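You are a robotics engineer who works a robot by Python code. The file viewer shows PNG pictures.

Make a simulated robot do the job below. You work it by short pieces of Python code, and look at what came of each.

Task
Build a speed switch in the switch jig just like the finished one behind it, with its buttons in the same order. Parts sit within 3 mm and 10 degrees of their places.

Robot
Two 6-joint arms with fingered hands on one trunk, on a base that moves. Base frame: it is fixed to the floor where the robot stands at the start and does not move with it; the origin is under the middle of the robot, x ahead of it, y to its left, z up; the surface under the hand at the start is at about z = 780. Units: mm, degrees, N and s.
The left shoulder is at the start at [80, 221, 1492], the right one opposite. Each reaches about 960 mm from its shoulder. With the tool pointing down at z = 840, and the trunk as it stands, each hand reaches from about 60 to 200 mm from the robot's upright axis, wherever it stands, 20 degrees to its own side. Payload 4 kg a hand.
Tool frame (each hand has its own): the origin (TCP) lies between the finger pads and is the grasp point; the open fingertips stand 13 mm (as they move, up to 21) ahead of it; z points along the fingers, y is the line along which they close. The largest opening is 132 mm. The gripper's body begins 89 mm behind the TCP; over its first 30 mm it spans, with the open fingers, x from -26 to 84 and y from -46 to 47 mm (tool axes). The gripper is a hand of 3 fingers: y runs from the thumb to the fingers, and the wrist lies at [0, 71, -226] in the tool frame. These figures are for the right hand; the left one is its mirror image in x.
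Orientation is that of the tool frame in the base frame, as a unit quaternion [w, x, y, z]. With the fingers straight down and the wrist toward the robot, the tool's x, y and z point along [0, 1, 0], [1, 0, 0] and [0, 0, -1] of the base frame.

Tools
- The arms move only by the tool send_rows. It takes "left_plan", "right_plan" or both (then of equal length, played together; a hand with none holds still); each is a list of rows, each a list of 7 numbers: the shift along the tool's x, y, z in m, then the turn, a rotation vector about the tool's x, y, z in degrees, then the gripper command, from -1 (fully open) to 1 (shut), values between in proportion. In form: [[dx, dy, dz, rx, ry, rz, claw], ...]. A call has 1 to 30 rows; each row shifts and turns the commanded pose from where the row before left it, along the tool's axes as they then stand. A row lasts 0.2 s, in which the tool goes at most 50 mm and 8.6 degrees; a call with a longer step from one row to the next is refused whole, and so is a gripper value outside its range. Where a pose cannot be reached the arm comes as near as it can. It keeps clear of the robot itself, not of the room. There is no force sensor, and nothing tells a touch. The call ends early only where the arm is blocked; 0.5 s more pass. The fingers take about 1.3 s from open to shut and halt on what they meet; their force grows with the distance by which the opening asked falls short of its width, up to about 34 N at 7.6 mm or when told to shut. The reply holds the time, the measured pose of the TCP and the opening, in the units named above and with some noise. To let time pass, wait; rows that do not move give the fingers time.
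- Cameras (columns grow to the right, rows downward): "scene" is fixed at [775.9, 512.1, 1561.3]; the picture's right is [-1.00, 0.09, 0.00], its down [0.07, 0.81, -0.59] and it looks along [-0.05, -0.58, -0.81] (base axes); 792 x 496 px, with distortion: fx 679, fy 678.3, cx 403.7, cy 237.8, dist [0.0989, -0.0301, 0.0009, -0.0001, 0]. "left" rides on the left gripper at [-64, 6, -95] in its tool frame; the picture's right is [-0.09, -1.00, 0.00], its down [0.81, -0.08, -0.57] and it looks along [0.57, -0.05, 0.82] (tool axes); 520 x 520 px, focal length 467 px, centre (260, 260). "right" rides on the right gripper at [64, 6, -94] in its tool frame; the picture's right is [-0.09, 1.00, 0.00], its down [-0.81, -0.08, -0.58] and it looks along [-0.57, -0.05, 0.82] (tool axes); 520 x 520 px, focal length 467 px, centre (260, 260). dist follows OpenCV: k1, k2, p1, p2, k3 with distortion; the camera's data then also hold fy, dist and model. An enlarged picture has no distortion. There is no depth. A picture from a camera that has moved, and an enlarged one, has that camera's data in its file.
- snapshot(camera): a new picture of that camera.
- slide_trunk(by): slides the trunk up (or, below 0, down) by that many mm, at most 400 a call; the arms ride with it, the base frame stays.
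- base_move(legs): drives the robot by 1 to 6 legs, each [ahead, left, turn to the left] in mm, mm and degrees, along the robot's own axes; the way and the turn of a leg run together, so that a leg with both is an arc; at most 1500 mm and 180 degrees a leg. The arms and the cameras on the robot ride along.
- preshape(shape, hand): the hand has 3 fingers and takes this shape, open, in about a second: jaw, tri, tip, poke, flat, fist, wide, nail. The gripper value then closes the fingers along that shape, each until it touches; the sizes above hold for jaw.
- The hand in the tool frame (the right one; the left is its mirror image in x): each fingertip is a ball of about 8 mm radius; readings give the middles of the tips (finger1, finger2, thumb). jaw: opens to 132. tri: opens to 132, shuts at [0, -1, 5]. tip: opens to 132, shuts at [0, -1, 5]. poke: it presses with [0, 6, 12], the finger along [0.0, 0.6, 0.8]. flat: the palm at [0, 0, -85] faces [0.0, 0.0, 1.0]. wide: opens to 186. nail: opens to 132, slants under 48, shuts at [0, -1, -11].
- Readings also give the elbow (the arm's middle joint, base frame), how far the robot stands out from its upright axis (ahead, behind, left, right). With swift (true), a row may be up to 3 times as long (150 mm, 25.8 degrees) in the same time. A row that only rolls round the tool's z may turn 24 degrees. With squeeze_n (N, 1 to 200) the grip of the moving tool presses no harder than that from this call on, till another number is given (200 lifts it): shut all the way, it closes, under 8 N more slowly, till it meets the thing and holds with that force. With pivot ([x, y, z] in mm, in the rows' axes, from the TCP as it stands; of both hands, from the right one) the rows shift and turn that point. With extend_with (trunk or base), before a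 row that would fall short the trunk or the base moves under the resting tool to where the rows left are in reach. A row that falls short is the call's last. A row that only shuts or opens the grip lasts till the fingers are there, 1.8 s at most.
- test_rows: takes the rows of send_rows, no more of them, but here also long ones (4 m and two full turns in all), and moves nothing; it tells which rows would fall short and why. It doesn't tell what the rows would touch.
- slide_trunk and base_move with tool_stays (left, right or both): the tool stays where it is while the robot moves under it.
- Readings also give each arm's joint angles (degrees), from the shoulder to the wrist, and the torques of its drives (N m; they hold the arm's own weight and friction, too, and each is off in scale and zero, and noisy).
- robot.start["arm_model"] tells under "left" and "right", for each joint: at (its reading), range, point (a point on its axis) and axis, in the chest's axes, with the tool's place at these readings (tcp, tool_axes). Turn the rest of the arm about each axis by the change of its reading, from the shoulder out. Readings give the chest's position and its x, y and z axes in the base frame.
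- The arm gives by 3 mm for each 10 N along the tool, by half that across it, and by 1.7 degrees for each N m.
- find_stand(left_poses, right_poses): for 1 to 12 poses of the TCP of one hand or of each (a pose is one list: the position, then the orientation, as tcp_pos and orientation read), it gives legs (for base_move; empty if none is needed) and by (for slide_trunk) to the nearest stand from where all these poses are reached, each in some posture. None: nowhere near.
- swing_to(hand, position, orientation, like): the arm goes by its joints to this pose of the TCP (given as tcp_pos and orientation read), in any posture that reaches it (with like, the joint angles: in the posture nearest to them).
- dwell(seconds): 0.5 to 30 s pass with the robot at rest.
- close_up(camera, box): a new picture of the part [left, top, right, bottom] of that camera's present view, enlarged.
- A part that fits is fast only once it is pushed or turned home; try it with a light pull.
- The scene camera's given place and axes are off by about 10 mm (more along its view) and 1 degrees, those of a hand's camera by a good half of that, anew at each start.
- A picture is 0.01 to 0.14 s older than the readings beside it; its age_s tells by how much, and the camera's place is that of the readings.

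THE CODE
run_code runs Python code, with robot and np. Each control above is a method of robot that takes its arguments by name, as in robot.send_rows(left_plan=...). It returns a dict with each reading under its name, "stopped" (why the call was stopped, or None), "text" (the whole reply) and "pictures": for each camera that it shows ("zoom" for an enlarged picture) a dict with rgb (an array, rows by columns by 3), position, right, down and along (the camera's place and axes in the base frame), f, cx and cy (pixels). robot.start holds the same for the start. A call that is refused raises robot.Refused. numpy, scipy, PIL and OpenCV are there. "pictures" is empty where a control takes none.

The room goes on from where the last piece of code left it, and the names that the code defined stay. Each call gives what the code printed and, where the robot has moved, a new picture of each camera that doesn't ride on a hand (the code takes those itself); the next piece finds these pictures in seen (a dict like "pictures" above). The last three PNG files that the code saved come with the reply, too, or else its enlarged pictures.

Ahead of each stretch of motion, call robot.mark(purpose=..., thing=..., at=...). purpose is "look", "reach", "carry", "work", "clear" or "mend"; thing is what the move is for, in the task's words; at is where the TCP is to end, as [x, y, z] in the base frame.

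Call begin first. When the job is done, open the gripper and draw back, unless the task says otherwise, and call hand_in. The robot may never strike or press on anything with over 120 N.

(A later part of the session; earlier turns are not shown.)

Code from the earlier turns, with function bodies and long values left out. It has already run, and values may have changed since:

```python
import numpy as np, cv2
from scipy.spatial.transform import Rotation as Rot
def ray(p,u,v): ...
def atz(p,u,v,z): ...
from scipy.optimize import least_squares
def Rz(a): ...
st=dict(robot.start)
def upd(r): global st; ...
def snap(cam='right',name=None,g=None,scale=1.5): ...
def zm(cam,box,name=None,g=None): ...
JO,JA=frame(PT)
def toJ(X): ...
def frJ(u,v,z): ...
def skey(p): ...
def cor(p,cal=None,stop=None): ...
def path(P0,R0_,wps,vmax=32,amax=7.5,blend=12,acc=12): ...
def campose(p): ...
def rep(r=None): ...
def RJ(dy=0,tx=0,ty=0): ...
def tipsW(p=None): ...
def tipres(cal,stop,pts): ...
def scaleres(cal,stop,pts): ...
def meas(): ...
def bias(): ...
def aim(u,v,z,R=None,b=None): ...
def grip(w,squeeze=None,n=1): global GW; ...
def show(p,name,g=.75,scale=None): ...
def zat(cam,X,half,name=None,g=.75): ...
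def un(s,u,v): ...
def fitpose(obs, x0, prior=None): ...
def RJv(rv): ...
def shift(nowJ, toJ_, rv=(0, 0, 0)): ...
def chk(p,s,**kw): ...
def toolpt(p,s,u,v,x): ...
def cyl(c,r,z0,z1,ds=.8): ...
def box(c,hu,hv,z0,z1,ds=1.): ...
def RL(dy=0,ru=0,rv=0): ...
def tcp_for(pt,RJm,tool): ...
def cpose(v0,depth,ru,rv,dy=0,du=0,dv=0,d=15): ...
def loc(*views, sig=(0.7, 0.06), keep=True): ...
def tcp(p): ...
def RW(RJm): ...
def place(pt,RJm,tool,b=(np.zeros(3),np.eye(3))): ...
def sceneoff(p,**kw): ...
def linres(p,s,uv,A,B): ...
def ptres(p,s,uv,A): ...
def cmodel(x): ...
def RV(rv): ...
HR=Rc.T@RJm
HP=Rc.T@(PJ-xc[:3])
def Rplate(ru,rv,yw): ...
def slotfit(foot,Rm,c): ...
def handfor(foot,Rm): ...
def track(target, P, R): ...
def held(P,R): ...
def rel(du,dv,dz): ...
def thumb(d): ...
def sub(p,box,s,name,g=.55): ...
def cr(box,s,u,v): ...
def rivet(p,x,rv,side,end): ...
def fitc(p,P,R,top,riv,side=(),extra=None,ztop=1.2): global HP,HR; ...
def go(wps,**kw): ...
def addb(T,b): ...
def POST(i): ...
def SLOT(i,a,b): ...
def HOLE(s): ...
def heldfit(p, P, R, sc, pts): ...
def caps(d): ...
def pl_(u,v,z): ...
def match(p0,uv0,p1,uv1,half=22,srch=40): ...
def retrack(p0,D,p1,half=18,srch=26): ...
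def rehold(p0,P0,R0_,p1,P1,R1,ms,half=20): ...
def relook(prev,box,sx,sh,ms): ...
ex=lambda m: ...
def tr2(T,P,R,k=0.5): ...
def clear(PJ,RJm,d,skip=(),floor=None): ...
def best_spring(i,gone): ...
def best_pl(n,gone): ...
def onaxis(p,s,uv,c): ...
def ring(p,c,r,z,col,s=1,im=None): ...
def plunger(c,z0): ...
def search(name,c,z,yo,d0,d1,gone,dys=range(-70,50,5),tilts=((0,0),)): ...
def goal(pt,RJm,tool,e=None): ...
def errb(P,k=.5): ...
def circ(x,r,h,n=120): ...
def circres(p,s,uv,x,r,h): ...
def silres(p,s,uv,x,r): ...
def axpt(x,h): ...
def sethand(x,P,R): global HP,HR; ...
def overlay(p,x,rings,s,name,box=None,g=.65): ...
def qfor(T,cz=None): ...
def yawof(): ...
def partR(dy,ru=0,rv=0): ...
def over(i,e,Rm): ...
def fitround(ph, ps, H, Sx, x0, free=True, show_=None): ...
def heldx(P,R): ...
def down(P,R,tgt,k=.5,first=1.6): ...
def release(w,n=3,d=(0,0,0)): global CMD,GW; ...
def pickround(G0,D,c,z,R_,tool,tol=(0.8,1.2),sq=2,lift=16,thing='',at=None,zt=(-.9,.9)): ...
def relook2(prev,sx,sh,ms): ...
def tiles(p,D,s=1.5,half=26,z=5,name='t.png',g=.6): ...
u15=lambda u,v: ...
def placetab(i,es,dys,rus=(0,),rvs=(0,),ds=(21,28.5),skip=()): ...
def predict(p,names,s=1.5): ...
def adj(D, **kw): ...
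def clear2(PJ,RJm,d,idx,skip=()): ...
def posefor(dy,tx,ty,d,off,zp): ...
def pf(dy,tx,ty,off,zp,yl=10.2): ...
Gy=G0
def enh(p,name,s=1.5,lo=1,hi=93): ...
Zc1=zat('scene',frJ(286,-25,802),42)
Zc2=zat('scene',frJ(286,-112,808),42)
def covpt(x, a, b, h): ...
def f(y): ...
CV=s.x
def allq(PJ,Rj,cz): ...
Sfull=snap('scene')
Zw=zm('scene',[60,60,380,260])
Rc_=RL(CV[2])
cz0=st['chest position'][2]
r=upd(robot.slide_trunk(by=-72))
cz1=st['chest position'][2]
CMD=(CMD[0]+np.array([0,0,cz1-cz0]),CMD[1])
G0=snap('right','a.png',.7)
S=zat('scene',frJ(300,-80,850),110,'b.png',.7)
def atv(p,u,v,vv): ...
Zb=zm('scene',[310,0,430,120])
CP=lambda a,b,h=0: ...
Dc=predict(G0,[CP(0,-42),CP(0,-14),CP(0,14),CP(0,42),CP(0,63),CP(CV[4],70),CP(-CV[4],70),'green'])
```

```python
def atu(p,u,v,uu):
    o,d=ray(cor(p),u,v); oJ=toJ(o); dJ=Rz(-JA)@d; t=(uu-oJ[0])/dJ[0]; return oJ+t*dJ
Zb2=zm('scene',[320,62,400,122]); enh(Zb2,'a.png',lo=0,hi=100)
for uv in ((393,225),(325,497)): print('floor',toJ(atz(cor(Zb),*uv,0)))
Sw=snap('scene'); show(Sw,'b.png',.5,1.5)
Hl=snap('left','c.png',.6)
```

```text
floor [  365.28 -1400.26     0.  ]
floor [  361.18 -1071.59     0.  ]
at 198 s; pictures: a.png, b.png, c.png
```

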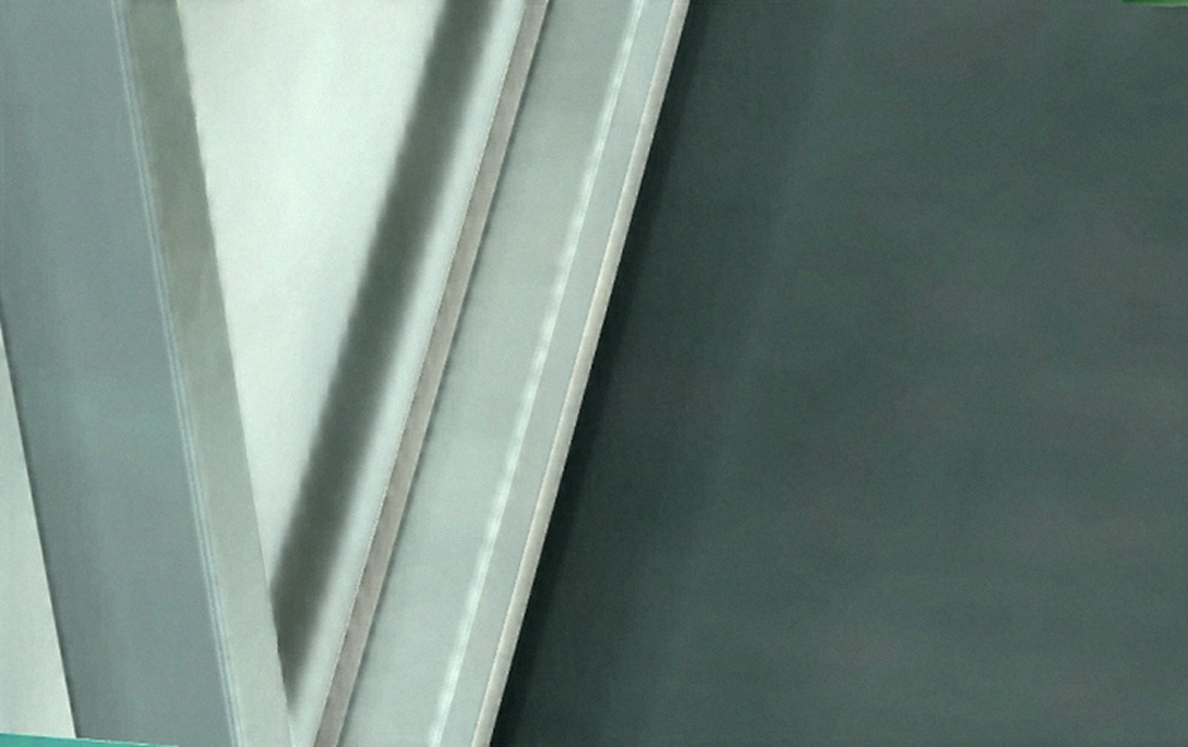

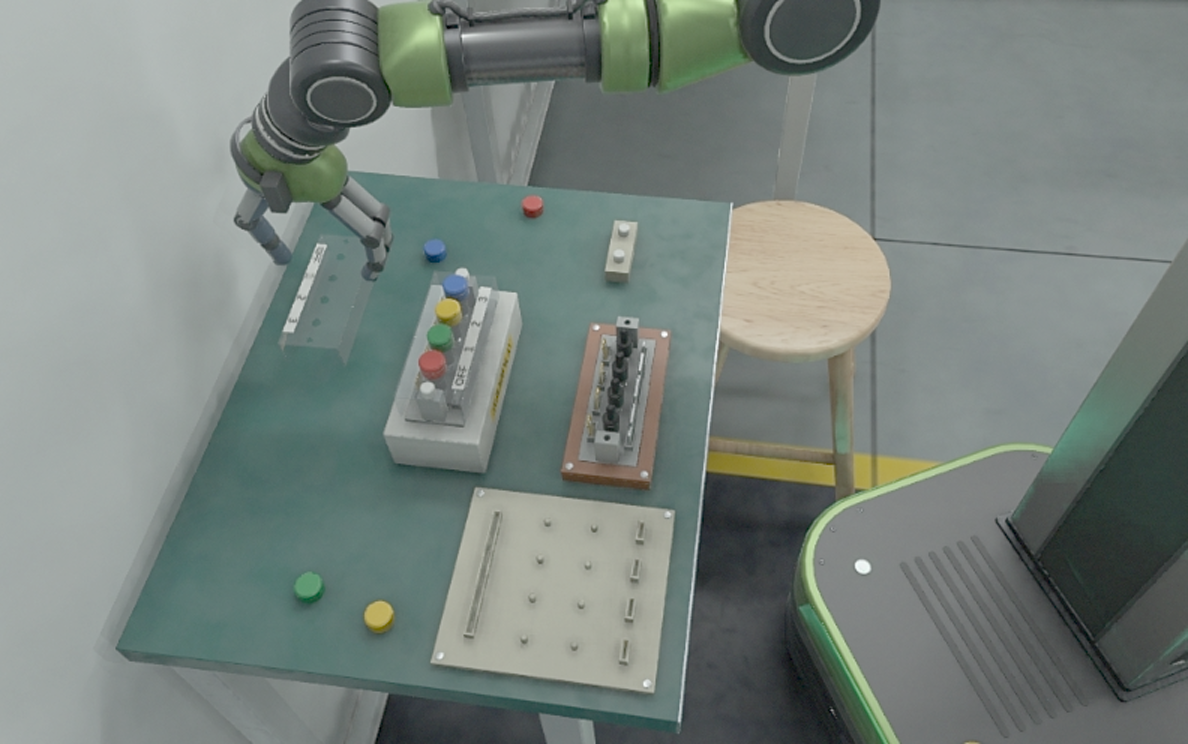

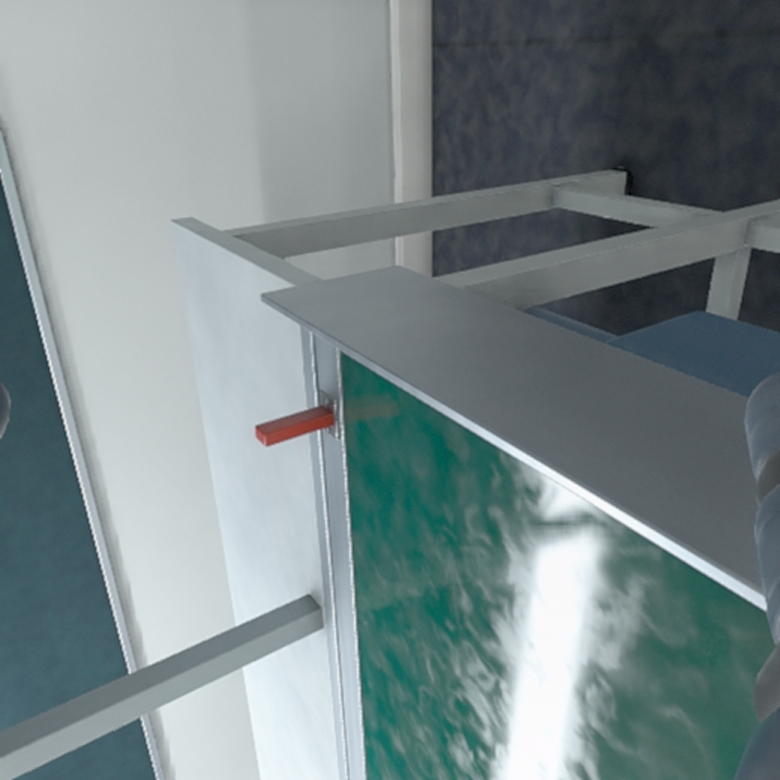

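```python
Dc=adj(Dc,k0=(133,114),k1=(391,110),k2=(648,120),k3=(908,124),k4=(130,384),k5=(385,382),k6=(646,388))
P,R=loc((G0,1.5,Dc),keep=False); e=errb(P,.4)
CTL=(0,-.6,4.6)
go([goal([CV[0],CV[1],832],Rc_,CTL,e),goal([CV[0],CV[1],800.5],Rc_,CTL,e)],w=65,wspan=(0,.4),vmax=14,acc=6,blend=6,extra=1)
H1=snap('right','a.png',.7); S=zat('scene',frJ(300,-80,820),80,'b.png',.7)
Dc1=predict(H1,[CP(0,-42),CP(0,-14),CP(0,14),CP(0,42),CP(0,63),CP(CV[4],70),CP(-CV[4],70)]); tiles(H1,Dc1,name='c.png',g=.5,half=39,z=3)
```

```text
loc [ 0.16  0.57 -0.12  0.   -0.    0.02] res [0.6 1.2 0.1 0.3 0.2 0.5 0.9] tcpJ [285.21 -81.36 859.18]
err [ 1.21  1.34 -4.62]
t 199.9 tcpJ [296.11 -82.42 803.  ] err [ 0.99  1.13 -5.35] [0.   0.   0.13] w 64.9 tips [[12.0, 39.9, 4.3], [-11.2, 40.1, 5.0], [-0.2, -42.2, 3.5]] q [14.1, 34.4, 0.0, 44.6, -13.0, -40.3, -159.6] chest z 1422.0
at 200 s; pictures: scene, a.png, b.png, c.png
```

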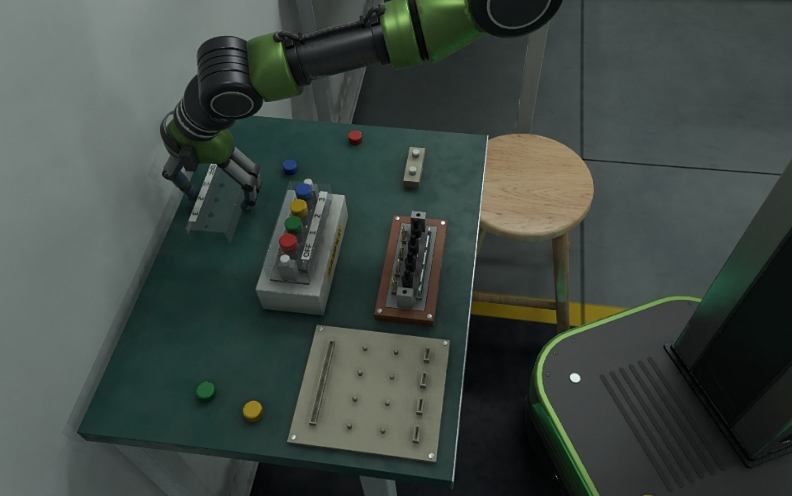

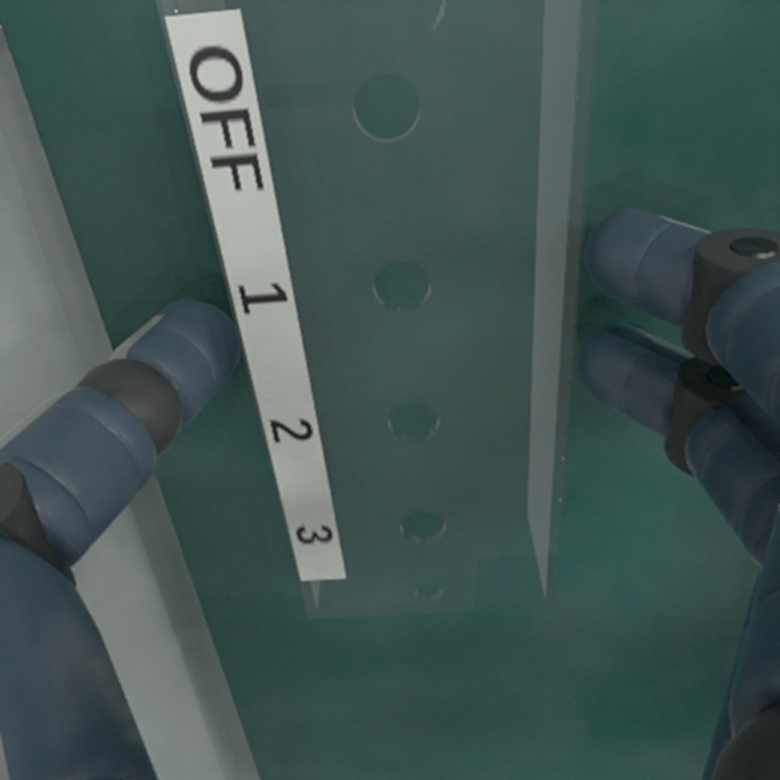

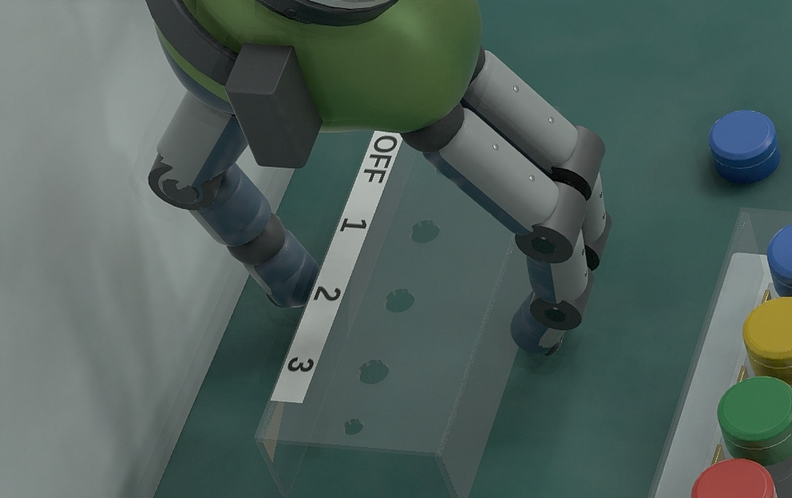

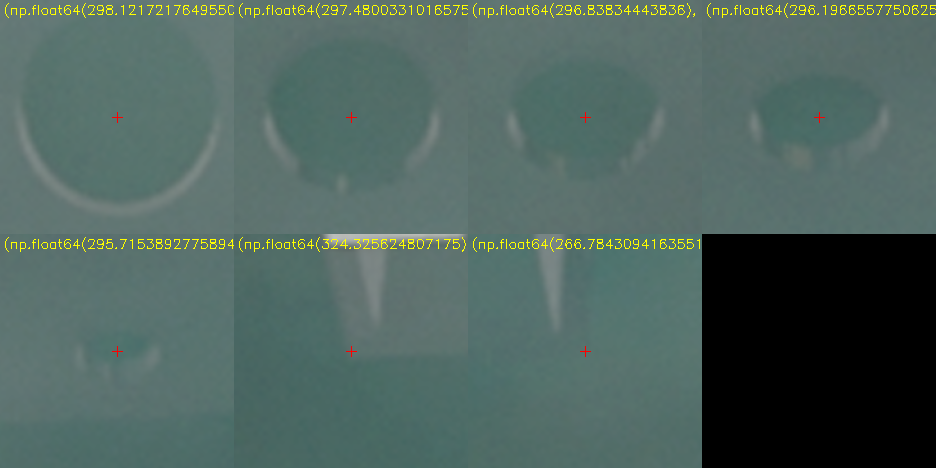

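```python
grip(0,squeeze=10)
H2=snap('right')
robot.mark(purpose='carry',thing='cover',at=[float(x) for x in frJ(0,0,823.3)])
go([rel(-2,0,12)],vmax=8,acc=5,quiet=True)
cz0=st['chest position'][2]
r=upd(robot.slide_trunk(by=162)); cz1=st['chest position'][2]
CMD=(CMD[0]+np.array([0,0,162]),CMD[1]); rep(r)
H3=snap('right','a.png',.7); S=zat('scene',frJ(295,-80,965),100,'b.png',.7)
```

```text
t 201.3 tcpJ [296.01 -82.45 802.8 ] err [ 0.89  1.1  -5.55] [0.   0.   0.13] w 52.7 tips [[12.3, 33.9, 5.0], [-12.2, 34.1, 5.3], [0.0, -35.4, 2.9]] q [14.1, 34.4, 0.0, 44.5, -13.1, -40.2, -159.6] chest z 1422.0
t 205.1 tcpJ [295.05 -81.86 977.8 ] err [ 1.93  1.69 -4.55] [ 0.09 -0.07  0.13] w 52.7 tips [[12.3, 33.9, 5.0], [-12.2, 34.1, 5.3], [0.0, -35.4, 2.9]] q [13.9, 32.8, 0.0, 49.8, -12.3, -43.9, -160.5] chest z 1582.4
at 205 s; pictures: scene, a.png, b.png
```

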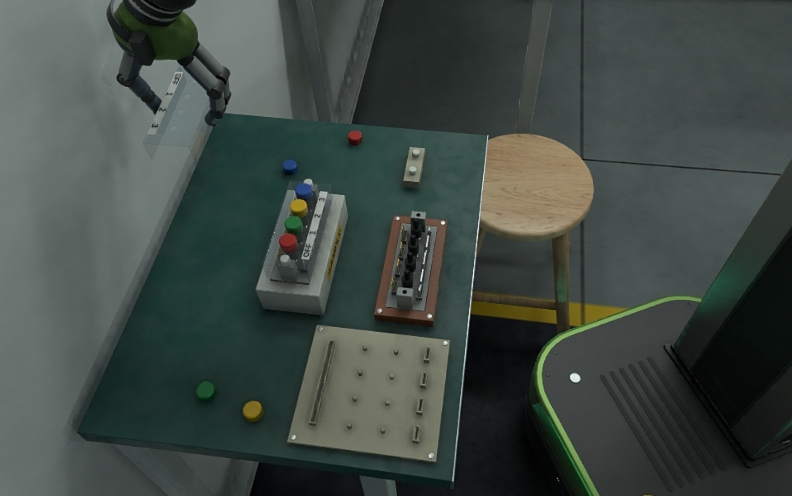

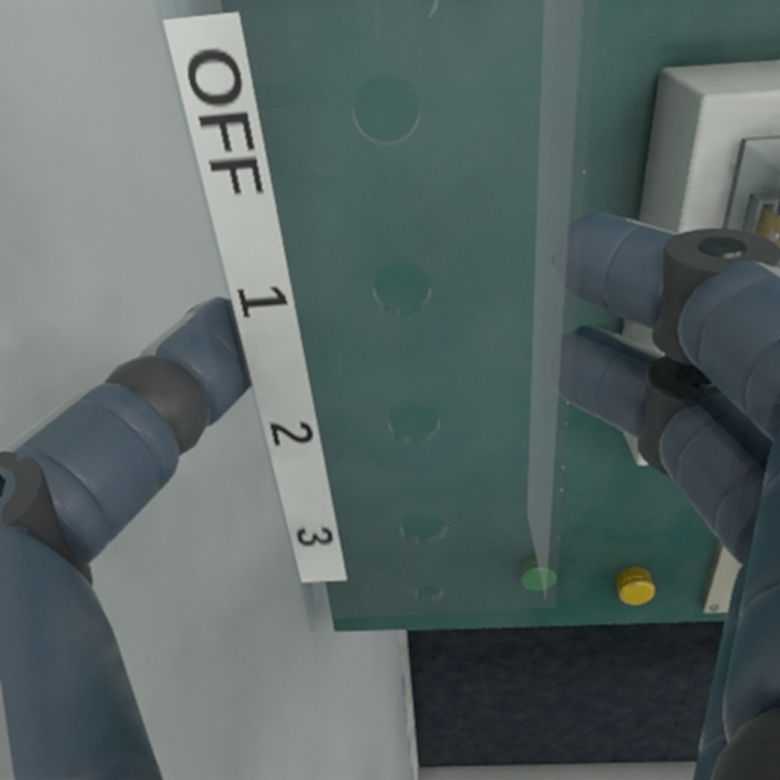

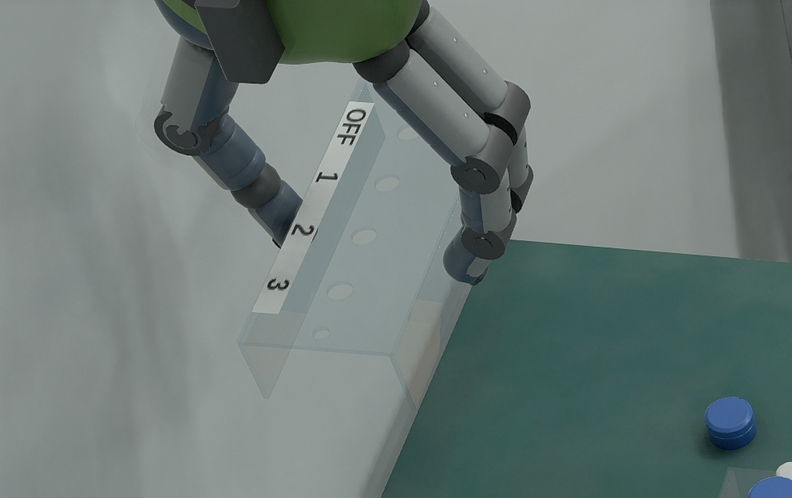

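```python
def tocov(X): 
    d=toJ(X)-np.array([CV[0],CV[1],CV[3]]); return Rz(-CV[2])@d
LB=[tocov(atz(cor(p),*un(1.5,*uv),CV[3]+.1)) for p,uv in((Zc1,(237,291)),(Zc1,(329,297)),(Zc2,(304,152)),(Zc2,(392,158)))]
print(np.round(LB,2))
Dl={'L0':(301,582),'L1':(346,580),'L2':(164,19),'L3':(239,13),'h-42':(386,109),'h-14':(402,289),'h14':(414,424),'h42':(423,529)}
tiles(H3,Dl,name='c.png',g=.6,half=39,z=3)
Za=zm('right',[170,0,370,200]); enh(Za,'a.png',lo=2,hi=80); Zb=zm('right',[180,220,380,420]); enh(Zb,'b.png',lo=2,hi=75)
```

```text
[[ 28.18  56.24   0.1 ]
 [ 17.93  56.05   0.1 ]
 [ 28.14 -56.37   0.1 ]
 [ 18.09 -56.42   0.1 ]]
at 205 s; pictures: c.png, a.png, b.png
```

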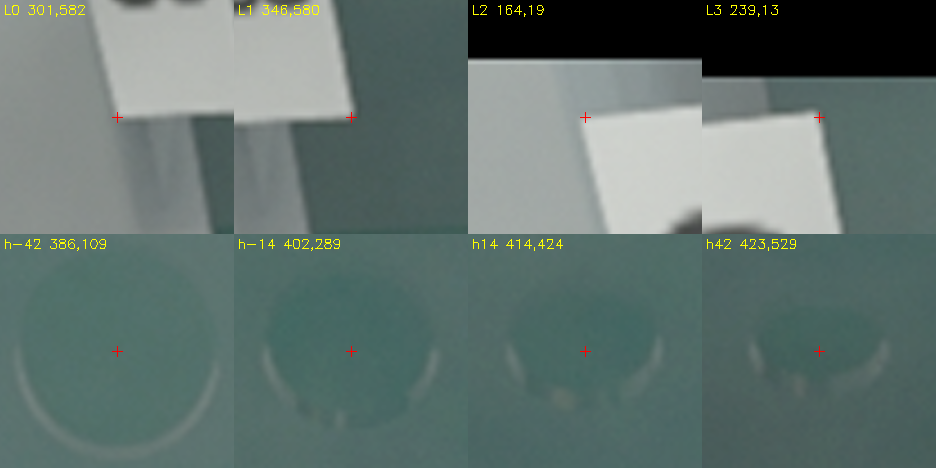

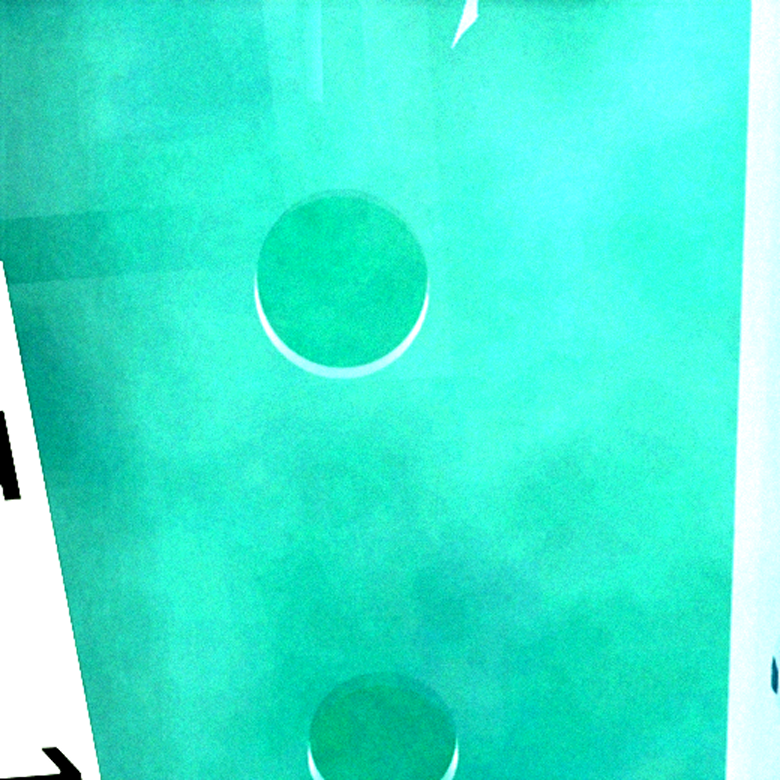

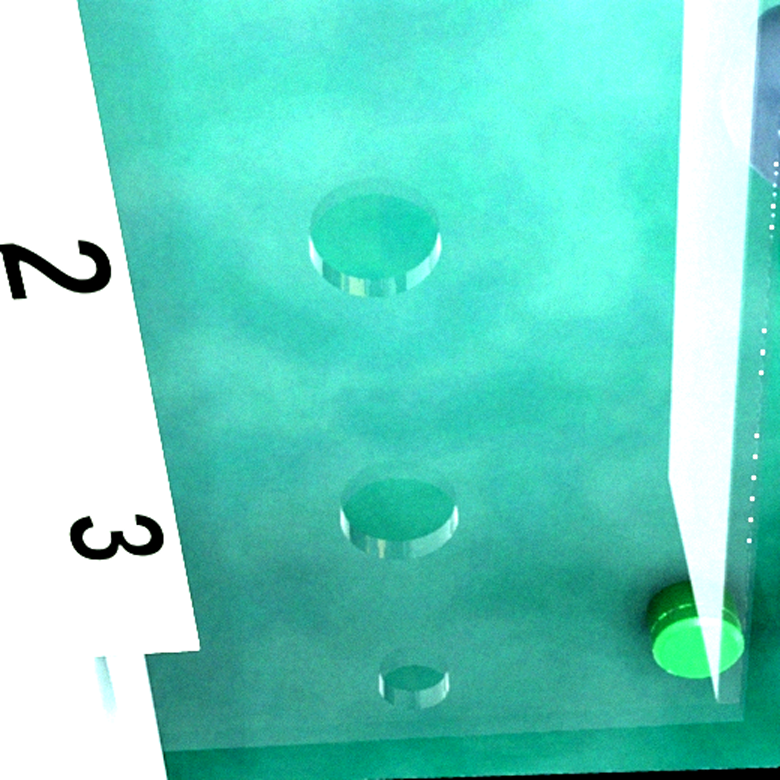

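```python
P,R=tcp(H3)
# cover frame as it will sit in the jig: origin top centre, label at -a
LBc={'L0':(-28.15,-56.2,.1),'L1':(-18.05,-56.2,.1),'L2':(-28.15,56.2,.1),'L3':(-18.05,56.2,.1)}
obsC=[(H3,(301,582),LBc['L0']),(H3,(347,580.3),LBc['L1']),(H3,(163,19),LBc['L2']),(H3,(239,10.7),LBc['L3']),(Za,(342,287),(0,42,0)),(Zb,(375.5,245),(0,-14,0)),(Zb,(399.5,518),(0,-42,0)),(Zb,(414,687.5),(0,-63,0)),(Zb,(201,651),LBc['L1']),(Zb,(744,720),(28.8,-70.1,0))]
def fitcov(obs,c0,R0c):
    def f(y):
        Rc=RV(y[3:])@R0c
        return np.concatenate([ptres(p,1.5,uv,frJ(*(c0+y[:3]+Rc@np.array(m)))) for p,uv,m in obs])/.1
    s=least_squares(f,np.zeros(6),loss='soft_l1'); print('res',np.round(s.fun,1)); return c0+s.x[:3],RV(s.x[3:])@R0c
def setcov(c,Rc,P,R):
    global HR,HP; Rh=Rz(-JA)@R; HR=Rc.T@Rh; HP=Rc.T@(toJ(P)-c); print('centre in tool',Rh.T@(c-toJ(P)),'rot',Rot.from_matrix(HR.T@RL(180)).as_rotvec(degrees=True))
cC,RcC=fitcov(obsC,toJ(P)+[0,0,6],Rz(181.3)); setcov(cC,RcC,P,R)
print('e',Rz(-JA)@(P-CMD[0]))
cz=st['chest position'][2]
for zc in (829.7,850,878,890): 
    T=handfor([0,0,zc],np.eye(3)); print(zc,toJ(T[0]),[np.round(q) for q in allq(toJ(T[0]),Rz(-JA)@T[1],cz) if q[5]<0])
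Wp=[((255,-75,972),-22,0),((185,-55,958),-58,0),((105,-30,942),-100,4),((40,-10,918),-138,7),((5,0,892),-170,4)]
for PJ,dy,tl in Wp: print(PJ,dy,[np.round(q) for q in allq(PJ,RV([0,-tl,0])@RL(dy),cz) if q[5]<0])
```

```text
res [ 1.9  2.  -0.5 -0.5  0.1 -0.6 -0.1  0.1 -0.   0.7 -0.1 -0.4  0.1  0.4  0.6  0.2 -1.6 -1.1 -0.1 -0. ]
centre in tool [ 0.29 -0.51 -6.82] rot [0.73 0.07 0.08]
e [ 1.06  3.06 -4.31]
829.7 [  0.6   -0.3  822.89] [array([ -1.,  24.,   0.,  36.,  19., -95.,  26.])]
850 [  0.6   -0.3  843.19] [array([  -1.,   20.,    0.,   46.,   19., -101.,   28.])]
878 [  0.6   -0.3  871.19] [array([  -1.,   17.,    0.,   56.,   19., -107.,   30.])]
890 [  0.6   -0.3  883.19] [array([  -1.,   16.,    0.,   59.,   20., -109.,   31.])]
(255, -75, 972) -22 [array([   9.,   29.,    0.,   54.,  -31.,  -55., -127.])]
(185, -55, 958) -58 [array([  2.,  26.,   0.,  57., -41., -81., -90.])]
(105, -30, 942) -100 [array([  -3.,   22.,    0.,   60.,  -32., -106.,  -49.])]
(40, -10, 918) -138 []
(5, 0, 892) -170 [array([  -3.,   15.,    0.,   63.,   13., -112.,   23.])]
at 205 s; pictures: none, as the robot has not moved
```

```python
def tiltR(tl,az=28): return RV(np.array([np.sin(np.radians(az)),-np.cos(np.radians(az)),0])*tl)
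Wp=[((255,-75,970),-20,0),((185,-55,952),-56,2),((105,-30,932),-98,7),((40,-8,908),-138,9),((6,0,890),-168,6)]
for PJ,dy,tl in Wp: print(PJ,dy,[np.round(q) for q in allq(PJ,tiltR(tl)@RL(dy),cz) if q[5]<0])
EC=np.array([1.6,1.0,-4.0])
Tend=addb(handfor([0,0.4,878],np.eye(3)),-EC); Tmid=addb(handfor([0,0.4,884],np.eye(3)),-EC)
wps=[(frJ(*(np.array(PJ)-EC)),RW(tiltR(tl)@RL(dy))) for PJ,dy,tl in Wp]+[Tend]
poses,t=path(CMD[0],CMD[1],wps,vmax=30,amax=7.8)
print(len(poses))
# clearance of the cover's lower edge over the sample and the stems
G_=np.array([(a,b,-30) for a in(-28.8,28.8) for b in np.linspace(-70,70,29)]+[(a,b,-2) for a in np.linspace(-27,27,12) for b in np.linspace(-70,70,29)])
for P_,R_ in poses:
    c,Rc=held(P_+Rz(JA)@EC,R_); X=c+G_@Rc.T
    m1=X[(X[:,0]>85)&(X[:,0]<165)&(np.abs(X[:,1])<90)]; m2=X[(np.abs(X[:,0])<12)&(np.abs(X[:,1])<70)]
    q=[q for q in allq(toJ(P_)+EC,Rz(-JA)@R_,cz) if q[5]<0]
    print(np.round(c),round(m1[:,2].min()-876,1) if len(m1) else None,round(m2[:,2].min()-843.2,1) if len(m2) else None,round(X[:,0].max()),np.round(q[0][4:]) if q else None)
go(wps,test=True,vmax=30,amax=7.8)
```

```text
(255, -75, 970) -20 [array([  10.,   29.,    0.,   54.,  -30.,  -54., -129.])]
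(185, -55, 952) -56 [array([  3.,  24.,   0.,  59., -41., -78., -90.])]
(105, -30, 932) -98 [array([  -3.,   19.,    0.,   63.,  -31., -102.,  -50.])]
(40, -8, 908) -138 [array([  -4.,   15.,    0.,   66.,   -7., -112.,   -9.])]
(6, 0, 890) -168 [array([  -3.,   13.,    0.,   65.,   13., -110.,   20.])]
26
[290. -82. 984.] None None 321 [ -16.  -44. -155.]
[278. -80. 982.] None None 317 [ -22.  -47. -146.]
[264. -77. 979.] None None 311 [ -27.  -51. -135.]
[250. -74. 975.] None None 304 [ -32.  -56. -125.]
[235. -70. 972.] None None 296 [ -36.  -61. -116.]
[220. -66. 968.] None None 287 [ -38.  -66. -108.]
[205. -61. 964.] 55.8 None 276 [ -40.  -71. -100.]
[190. -57. 960.] 51.6 None 265 [-41. -76. -93.]
[176. -53. 957.] 47.2 None 252 [-41. -81. -85.]
[161. -48. 953.] 42.9 None 238 [-40. -86. -78.]
[147. -44. 949.] 38.1 None 223 [-38. -90. -71.]
[132. -40. 946.] 34.9 None 207 [-36. -95. -64.]
[118. -35. 942.] 31.8 None 190 [-34. -99. -57.]
[103. -31. 938.] 29.4 None 179 [ -31. -102.  -49.]
[ 91. -26. 934.] 25.8 None 169 [ -27. -105.  -42.]
[ 78. -22. 929.] 22.4 48.0 157 [ -23. -108.  -34.]
[ 66. -18. 925.] 18.6 43.8 144 [ -18. -110.  -27.]
[ 54. -14. 920.] 14.2 40.1 129 [ -13. -111.  -19.]
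[ 41. -10. 916.] 15.1 36.8 114 [  -8. -112.  -11.]
[ 32.  -7. 911.] 10.3 33.6 100 [  -3. -112.   -3.]
[ 23.  -5. 907.] 4.6 30.1 85 [   2. -112.    4.]
[ 15.  -3. 902.] None 25.3 70 [   7. -112.   11.]
[  7.  -1. 898.] None 20.0 53 [  12. -111.   18.]
[  3.   0. 888.] None 41.0 41 [  16. -109.   25.]
[  1.   0. 881.] None 35.6 33 [  18. -108.   28.]
[ -0.   0. 878.] None 32.8 29 [  19. -107.   30.]
26 every row is in reach
right fingertips at the last pose, as now bent (base frame): [[785.0, -1.0, 867.0], [780.0, -24.0, 867.0], [714.0, 4.0, 867.0]]
at 205 s; pictures: scene
```

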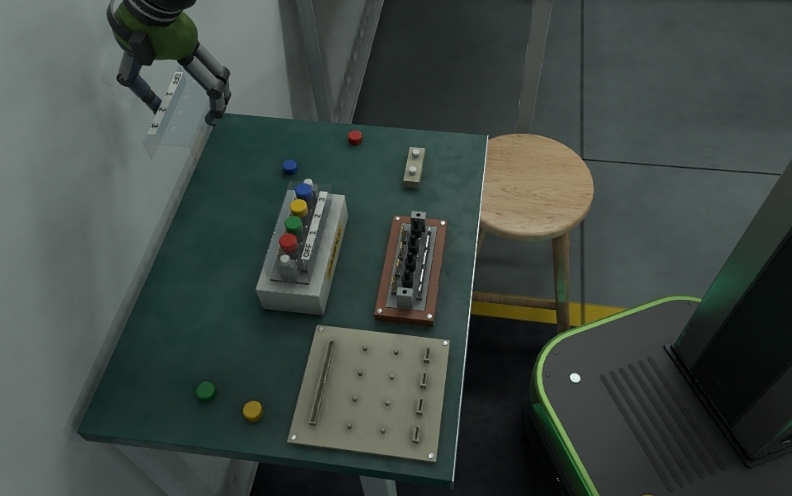

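```python
wps2=wps[:-1]+[addb(handfor([0,0.4,874],np.eye(3)),-EC),addb(handfor([0,0.4,853.5],np.eye(3)),-EC)]
print(len(path(CMD[0],CMD[1],wps2,vmax=30,amax=7.8)[0]))
go(wps2,vmax=30,amax=7.8,extra=1)
I0=snap('right','a.png',.7); Is=zat('scene',frJ(0,0,835),75,'b.png',.6)
Dj=predict(I0,['Jnr','Jfr','Jnl','Jfl',HOLE(-1),HOLE(1),'pin1','pin2']); tiles(I0,Dj); print(list(Dj))
```

```text
27
t 211.0 tcpJ [  1.59  -0.81 849.6 ] err [ 2.59  0.09 -1.09] [-0.16 -0.11  0.15] w 53.0 tips [[12.3, 33.9, 5.0], [-12.2, 34.1, 5.3], [0.0, -35.4, 2.9]] q [-1.3, 18.6, 0.0, 49.7, 18.8, -102.8, 28.4] chest z 1580.7
['Jnr', 'Jfr', (np.float64(-0.6779999999999999), np.float64(-62.35), 827.7), 'pin1', 'pin2']
at 211 s; pictures: scene, a.png, b.png, t.png
```

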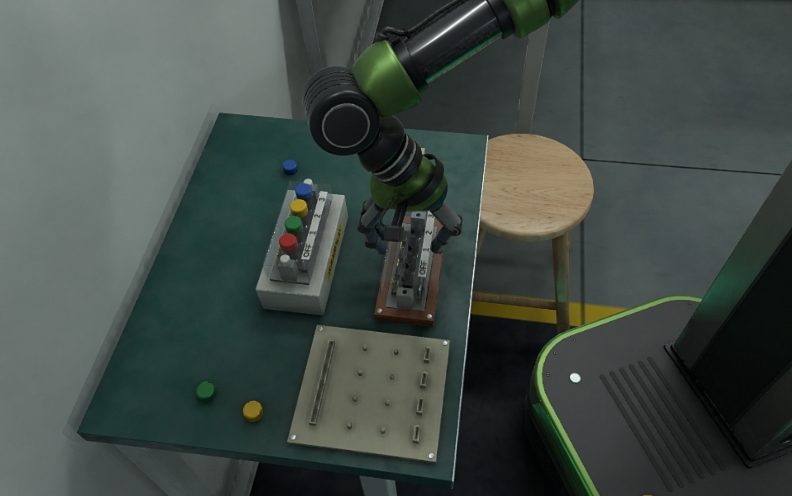

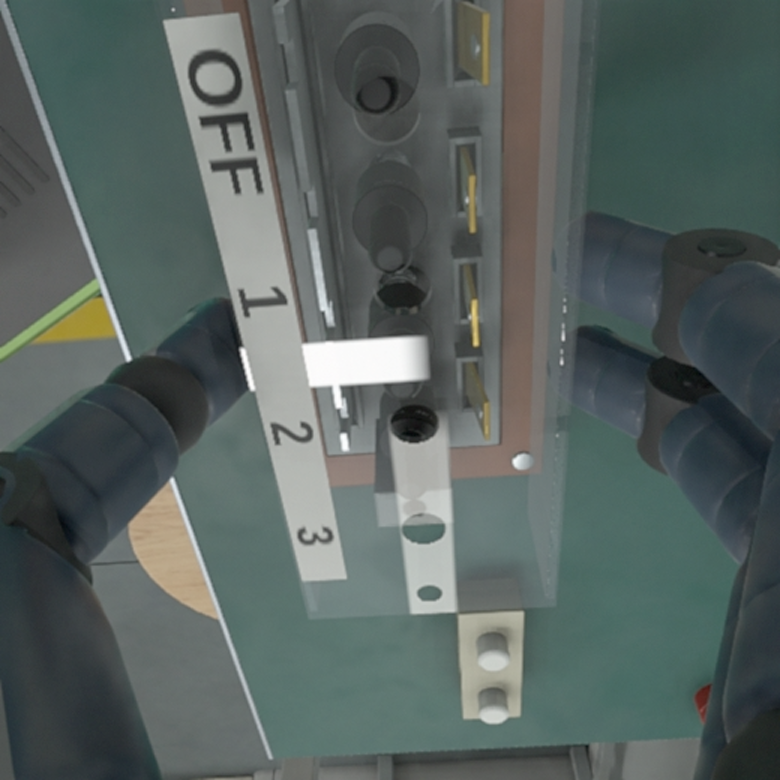

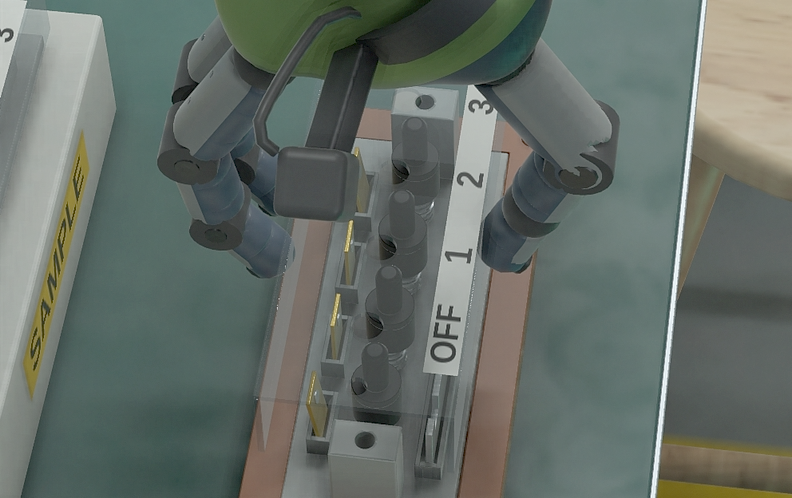

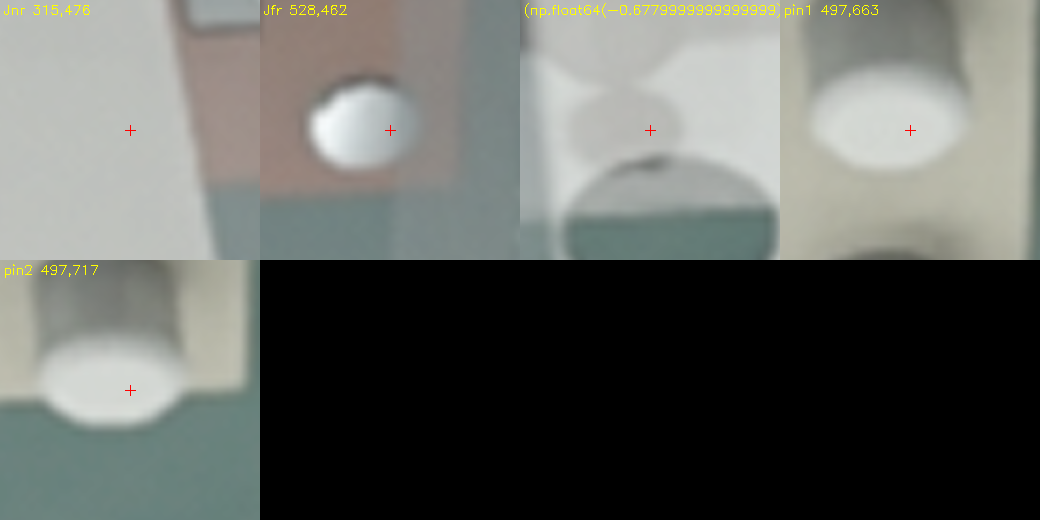

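```python
Sa=zat('scene',frJ(0,42,845),36); enh(Sa,'a.png',lo=0,hi=97)
Sb=zat('scene',frJ(0,-25,845),36); enh(Sb,'b.png',lo=0,hi=97)
Ha=zm('right',[165,0,375,210]); enh(Ha,'c.png',lo=0,hi=97)
```

```text
at 211 s; pictures: a.png, b.png, c.png
```

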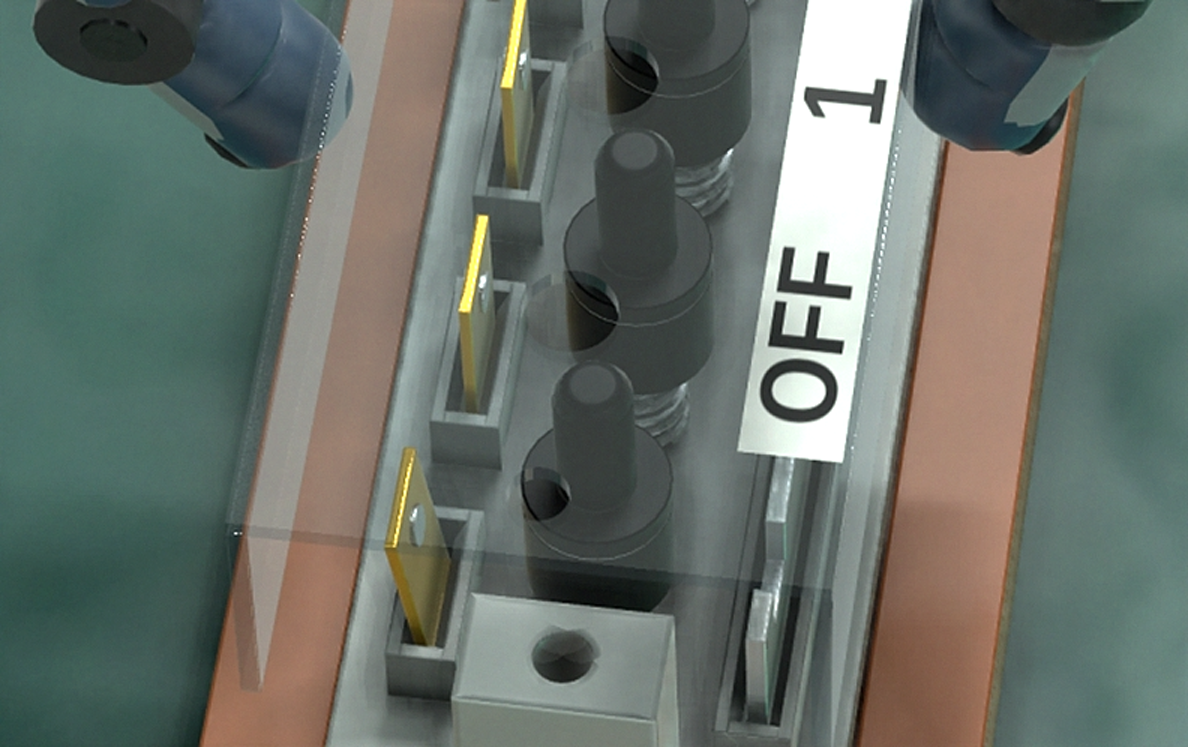

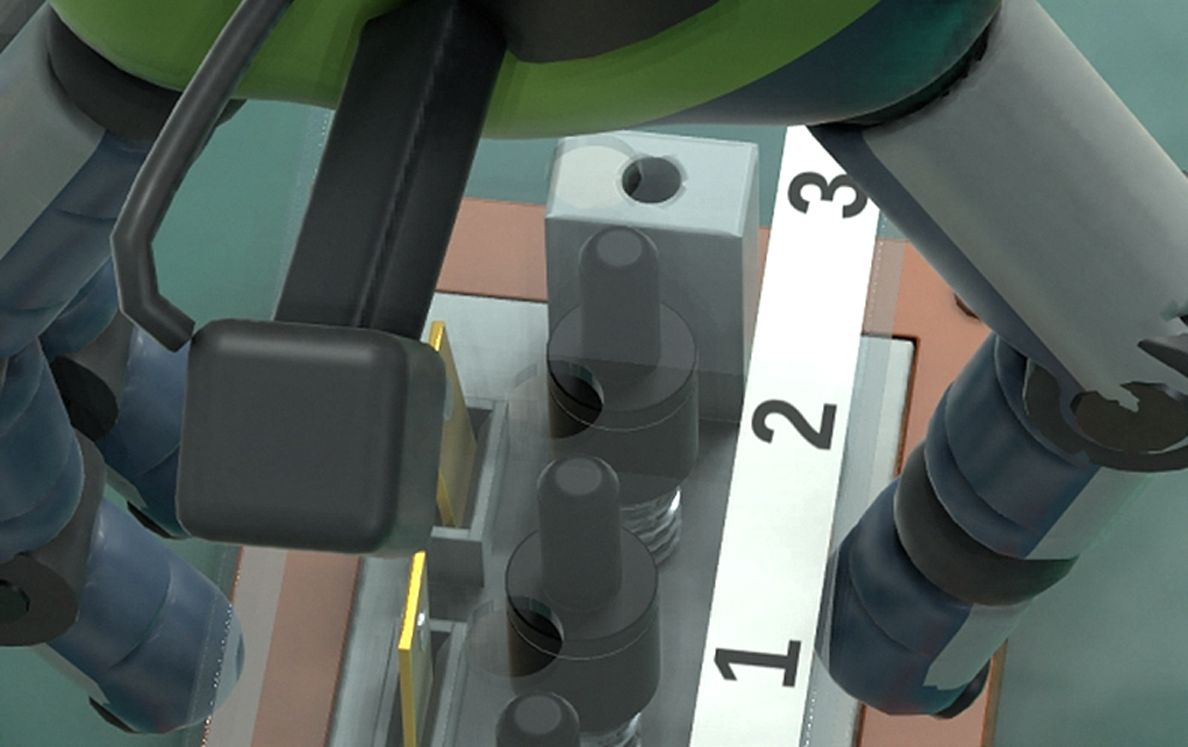

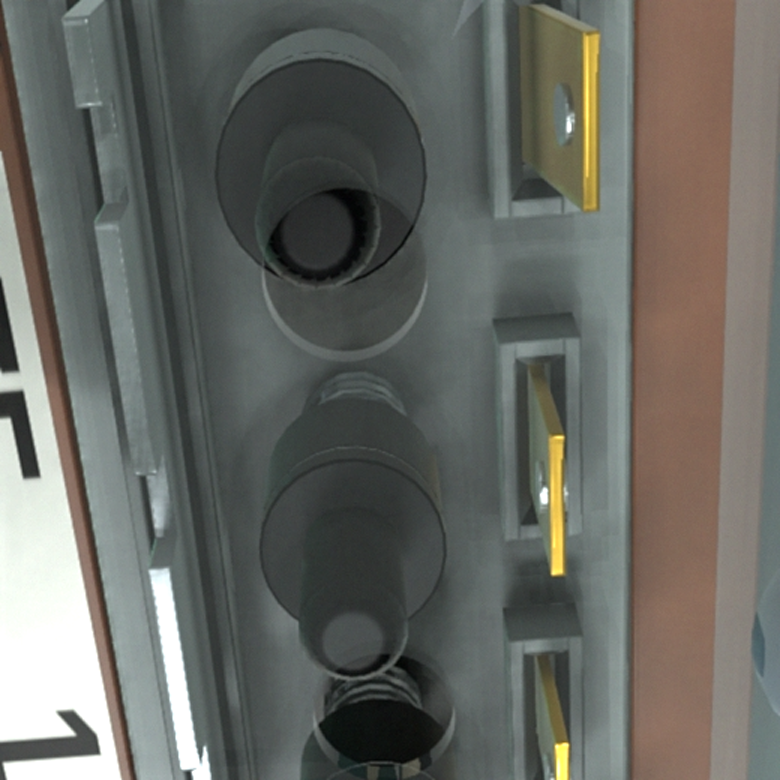

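```python
STEM={3:toJ(atz(cor(Sa),*un(1.5,594,384),843.2)),2:toJ(atz(cor(Sa),*un(1.5,634,151),843.2)),1:toJ(atz(cor(Sb),*un(1.5,578,477),843.2)),0:toJ(atz(cor(Sb),*un(1.5,619,247),843.2))}
print({k:np.round(v,2) for k,v in STEM.items()},toJ(atz(cor(Sa),*un(1.5,563,657),827.7)),toJ(atz(cor(Sb),*un(1.5,651,180),827.7)))
hl=toJ(atz(cor(Sa),*un(1.5,563,657),827.7)); hr=toJ(atz(cor(Sb),*un(1.5,651,180),827.7))
PO=((hl[0]+hr[0])/2,(hl[1]+hr[1])/2); PA_=(hl[0]-hr[0])/126; print(PO,PA_,HOLE(1),HOLE(-1))
Dj0=adj(Dj,Jfr=(364,126),pin1=(889,123),pin2=(112,383))
Da={tuple(STEM[3]):(318,235),tuple(STEM[2]):(353,644),tuple(SLOT(2,-1,1)):(500,345),tuple(SLOT(2,1,1)):(580,338),tuple(SLOT(2,-1,-1)):(506,540),tuple(SLOT(3,-1,-1)):(495,218)}
print(SLOT(2,-1,1),SLOT(2,1,1))
P,R=loc((I0,1.5,Dj0),(Ha,1.5,Da),keep=False,sig=(1.2,.15))
c,Rc=held(P,R); print('hand view',c,Rot.from_matrix(Rc).as_rotvec(degrees=True))
obsS=[(Sa,(737,451),LBc['L3']),(Sa,(843,462),LBc['L2']),(Sa,(572,311),(0,42,0)),(Sa,(613,73),(0,14,0)),(Sa,(539,491),(0,63,0)),(Sb,(555,400),(0,-14,0)),(Sb,(516,633),(0,14,0)),(Sa,(226,523),(28.8,70.1,0))]
for p,uv,m in obsS: print(np.round(ptres(p,1.5,uv,frJ(*(c+Rc@np.array(m)))),2),end=' ')
print('e',Rz(-JA)@(P-CMD[0]))
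```

```text
{3: array([  0.06,  42.03, 843.2 ]), 2: array([  0.04,  14.35, 843.2 ]), 1: array([  0.04, -13.81, 843.2 ]), 0: array([ -0.12, -42.  , 843.2 ])} [  0.42  63.63 827.7 ] [ -0.32 -62.66 827.7 ]
(np.float64(0.05262836177623714), np.float64(0.4846270926226097)) 0.005838801543609435 (np.float64(0.4204728590236315), np.float64(63.48462709262261), 827.7) (np.float64(-0.31521613547115723), np.float64(-62.51537290737739), 827.7)
(np.float64(13.637212737356435), np.float64(23.456095211861065), 804.1) (np.float64(20.737212737356433), np.float64(23.414639720901437), 804.1)
loc [ 1.06 -1.   -0.26 -0.06 -0.02  0.05] res [0.7 0.3 0.5 1.  1.  1.1 1.1 0.5 1.9] tcpJ [  2.56   0.28 848.88]
hand view [  1.95   0.61 855.69] [-0.31 -0.03  0.17]
[0.22 0.83] [0.23 0.83] [-0.06  0.53] [-0.13  0.53] [0.11 0.95] [-0.05  0.04] [-0.19  0.63] [0.09 0.93] e [ 3.56  1.18 -1.81]
at 211 s; pictures: none, as the robot has not moved
```

```python
c_now=np.array([1.95,.3,856.0]); P=P+Rz(JA)@(c_now-c)
Rt_=RV([0,0,-.3]); dE=np.array([.3,0,0])
T1=track(handfor([0.05,.35,848]+dE,Rt_),P,R); T2=track(handfor([0.05,.35,834.5]+dE,Rt_),P,R)
go([T1,T2],vmax=3.6,acc=3,blend=1.5,extra=1)
I1=snap('right'); Sa=zat('scene',frJ(0,42,835),36); enh(Sa,'a.png',lo=0,hi=97)
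Sb=zat('scene',frJ(0,-35,835),36); enh(Sb,'b.png',lo=0,hi=97); show(I1,'c.png',.7)
```

```text
t 212.9 tcpJ [ -1.55   1.1  825.5 ] err [ 1.06  1.92 -3.68] [-0.07 -0.02  0.05] w 53.0 tips [[12.3, 33.9, 5.0], [-12.2, 34.1, 5.3], [0.0, -35.4, 2.9]] q [-1.5, 21.1, 0.0, 41.3, 19.2, -97.0, 26.8] chest z 1580.6
at 213 s; pictures: scene, a.png, b.png, c.png
```

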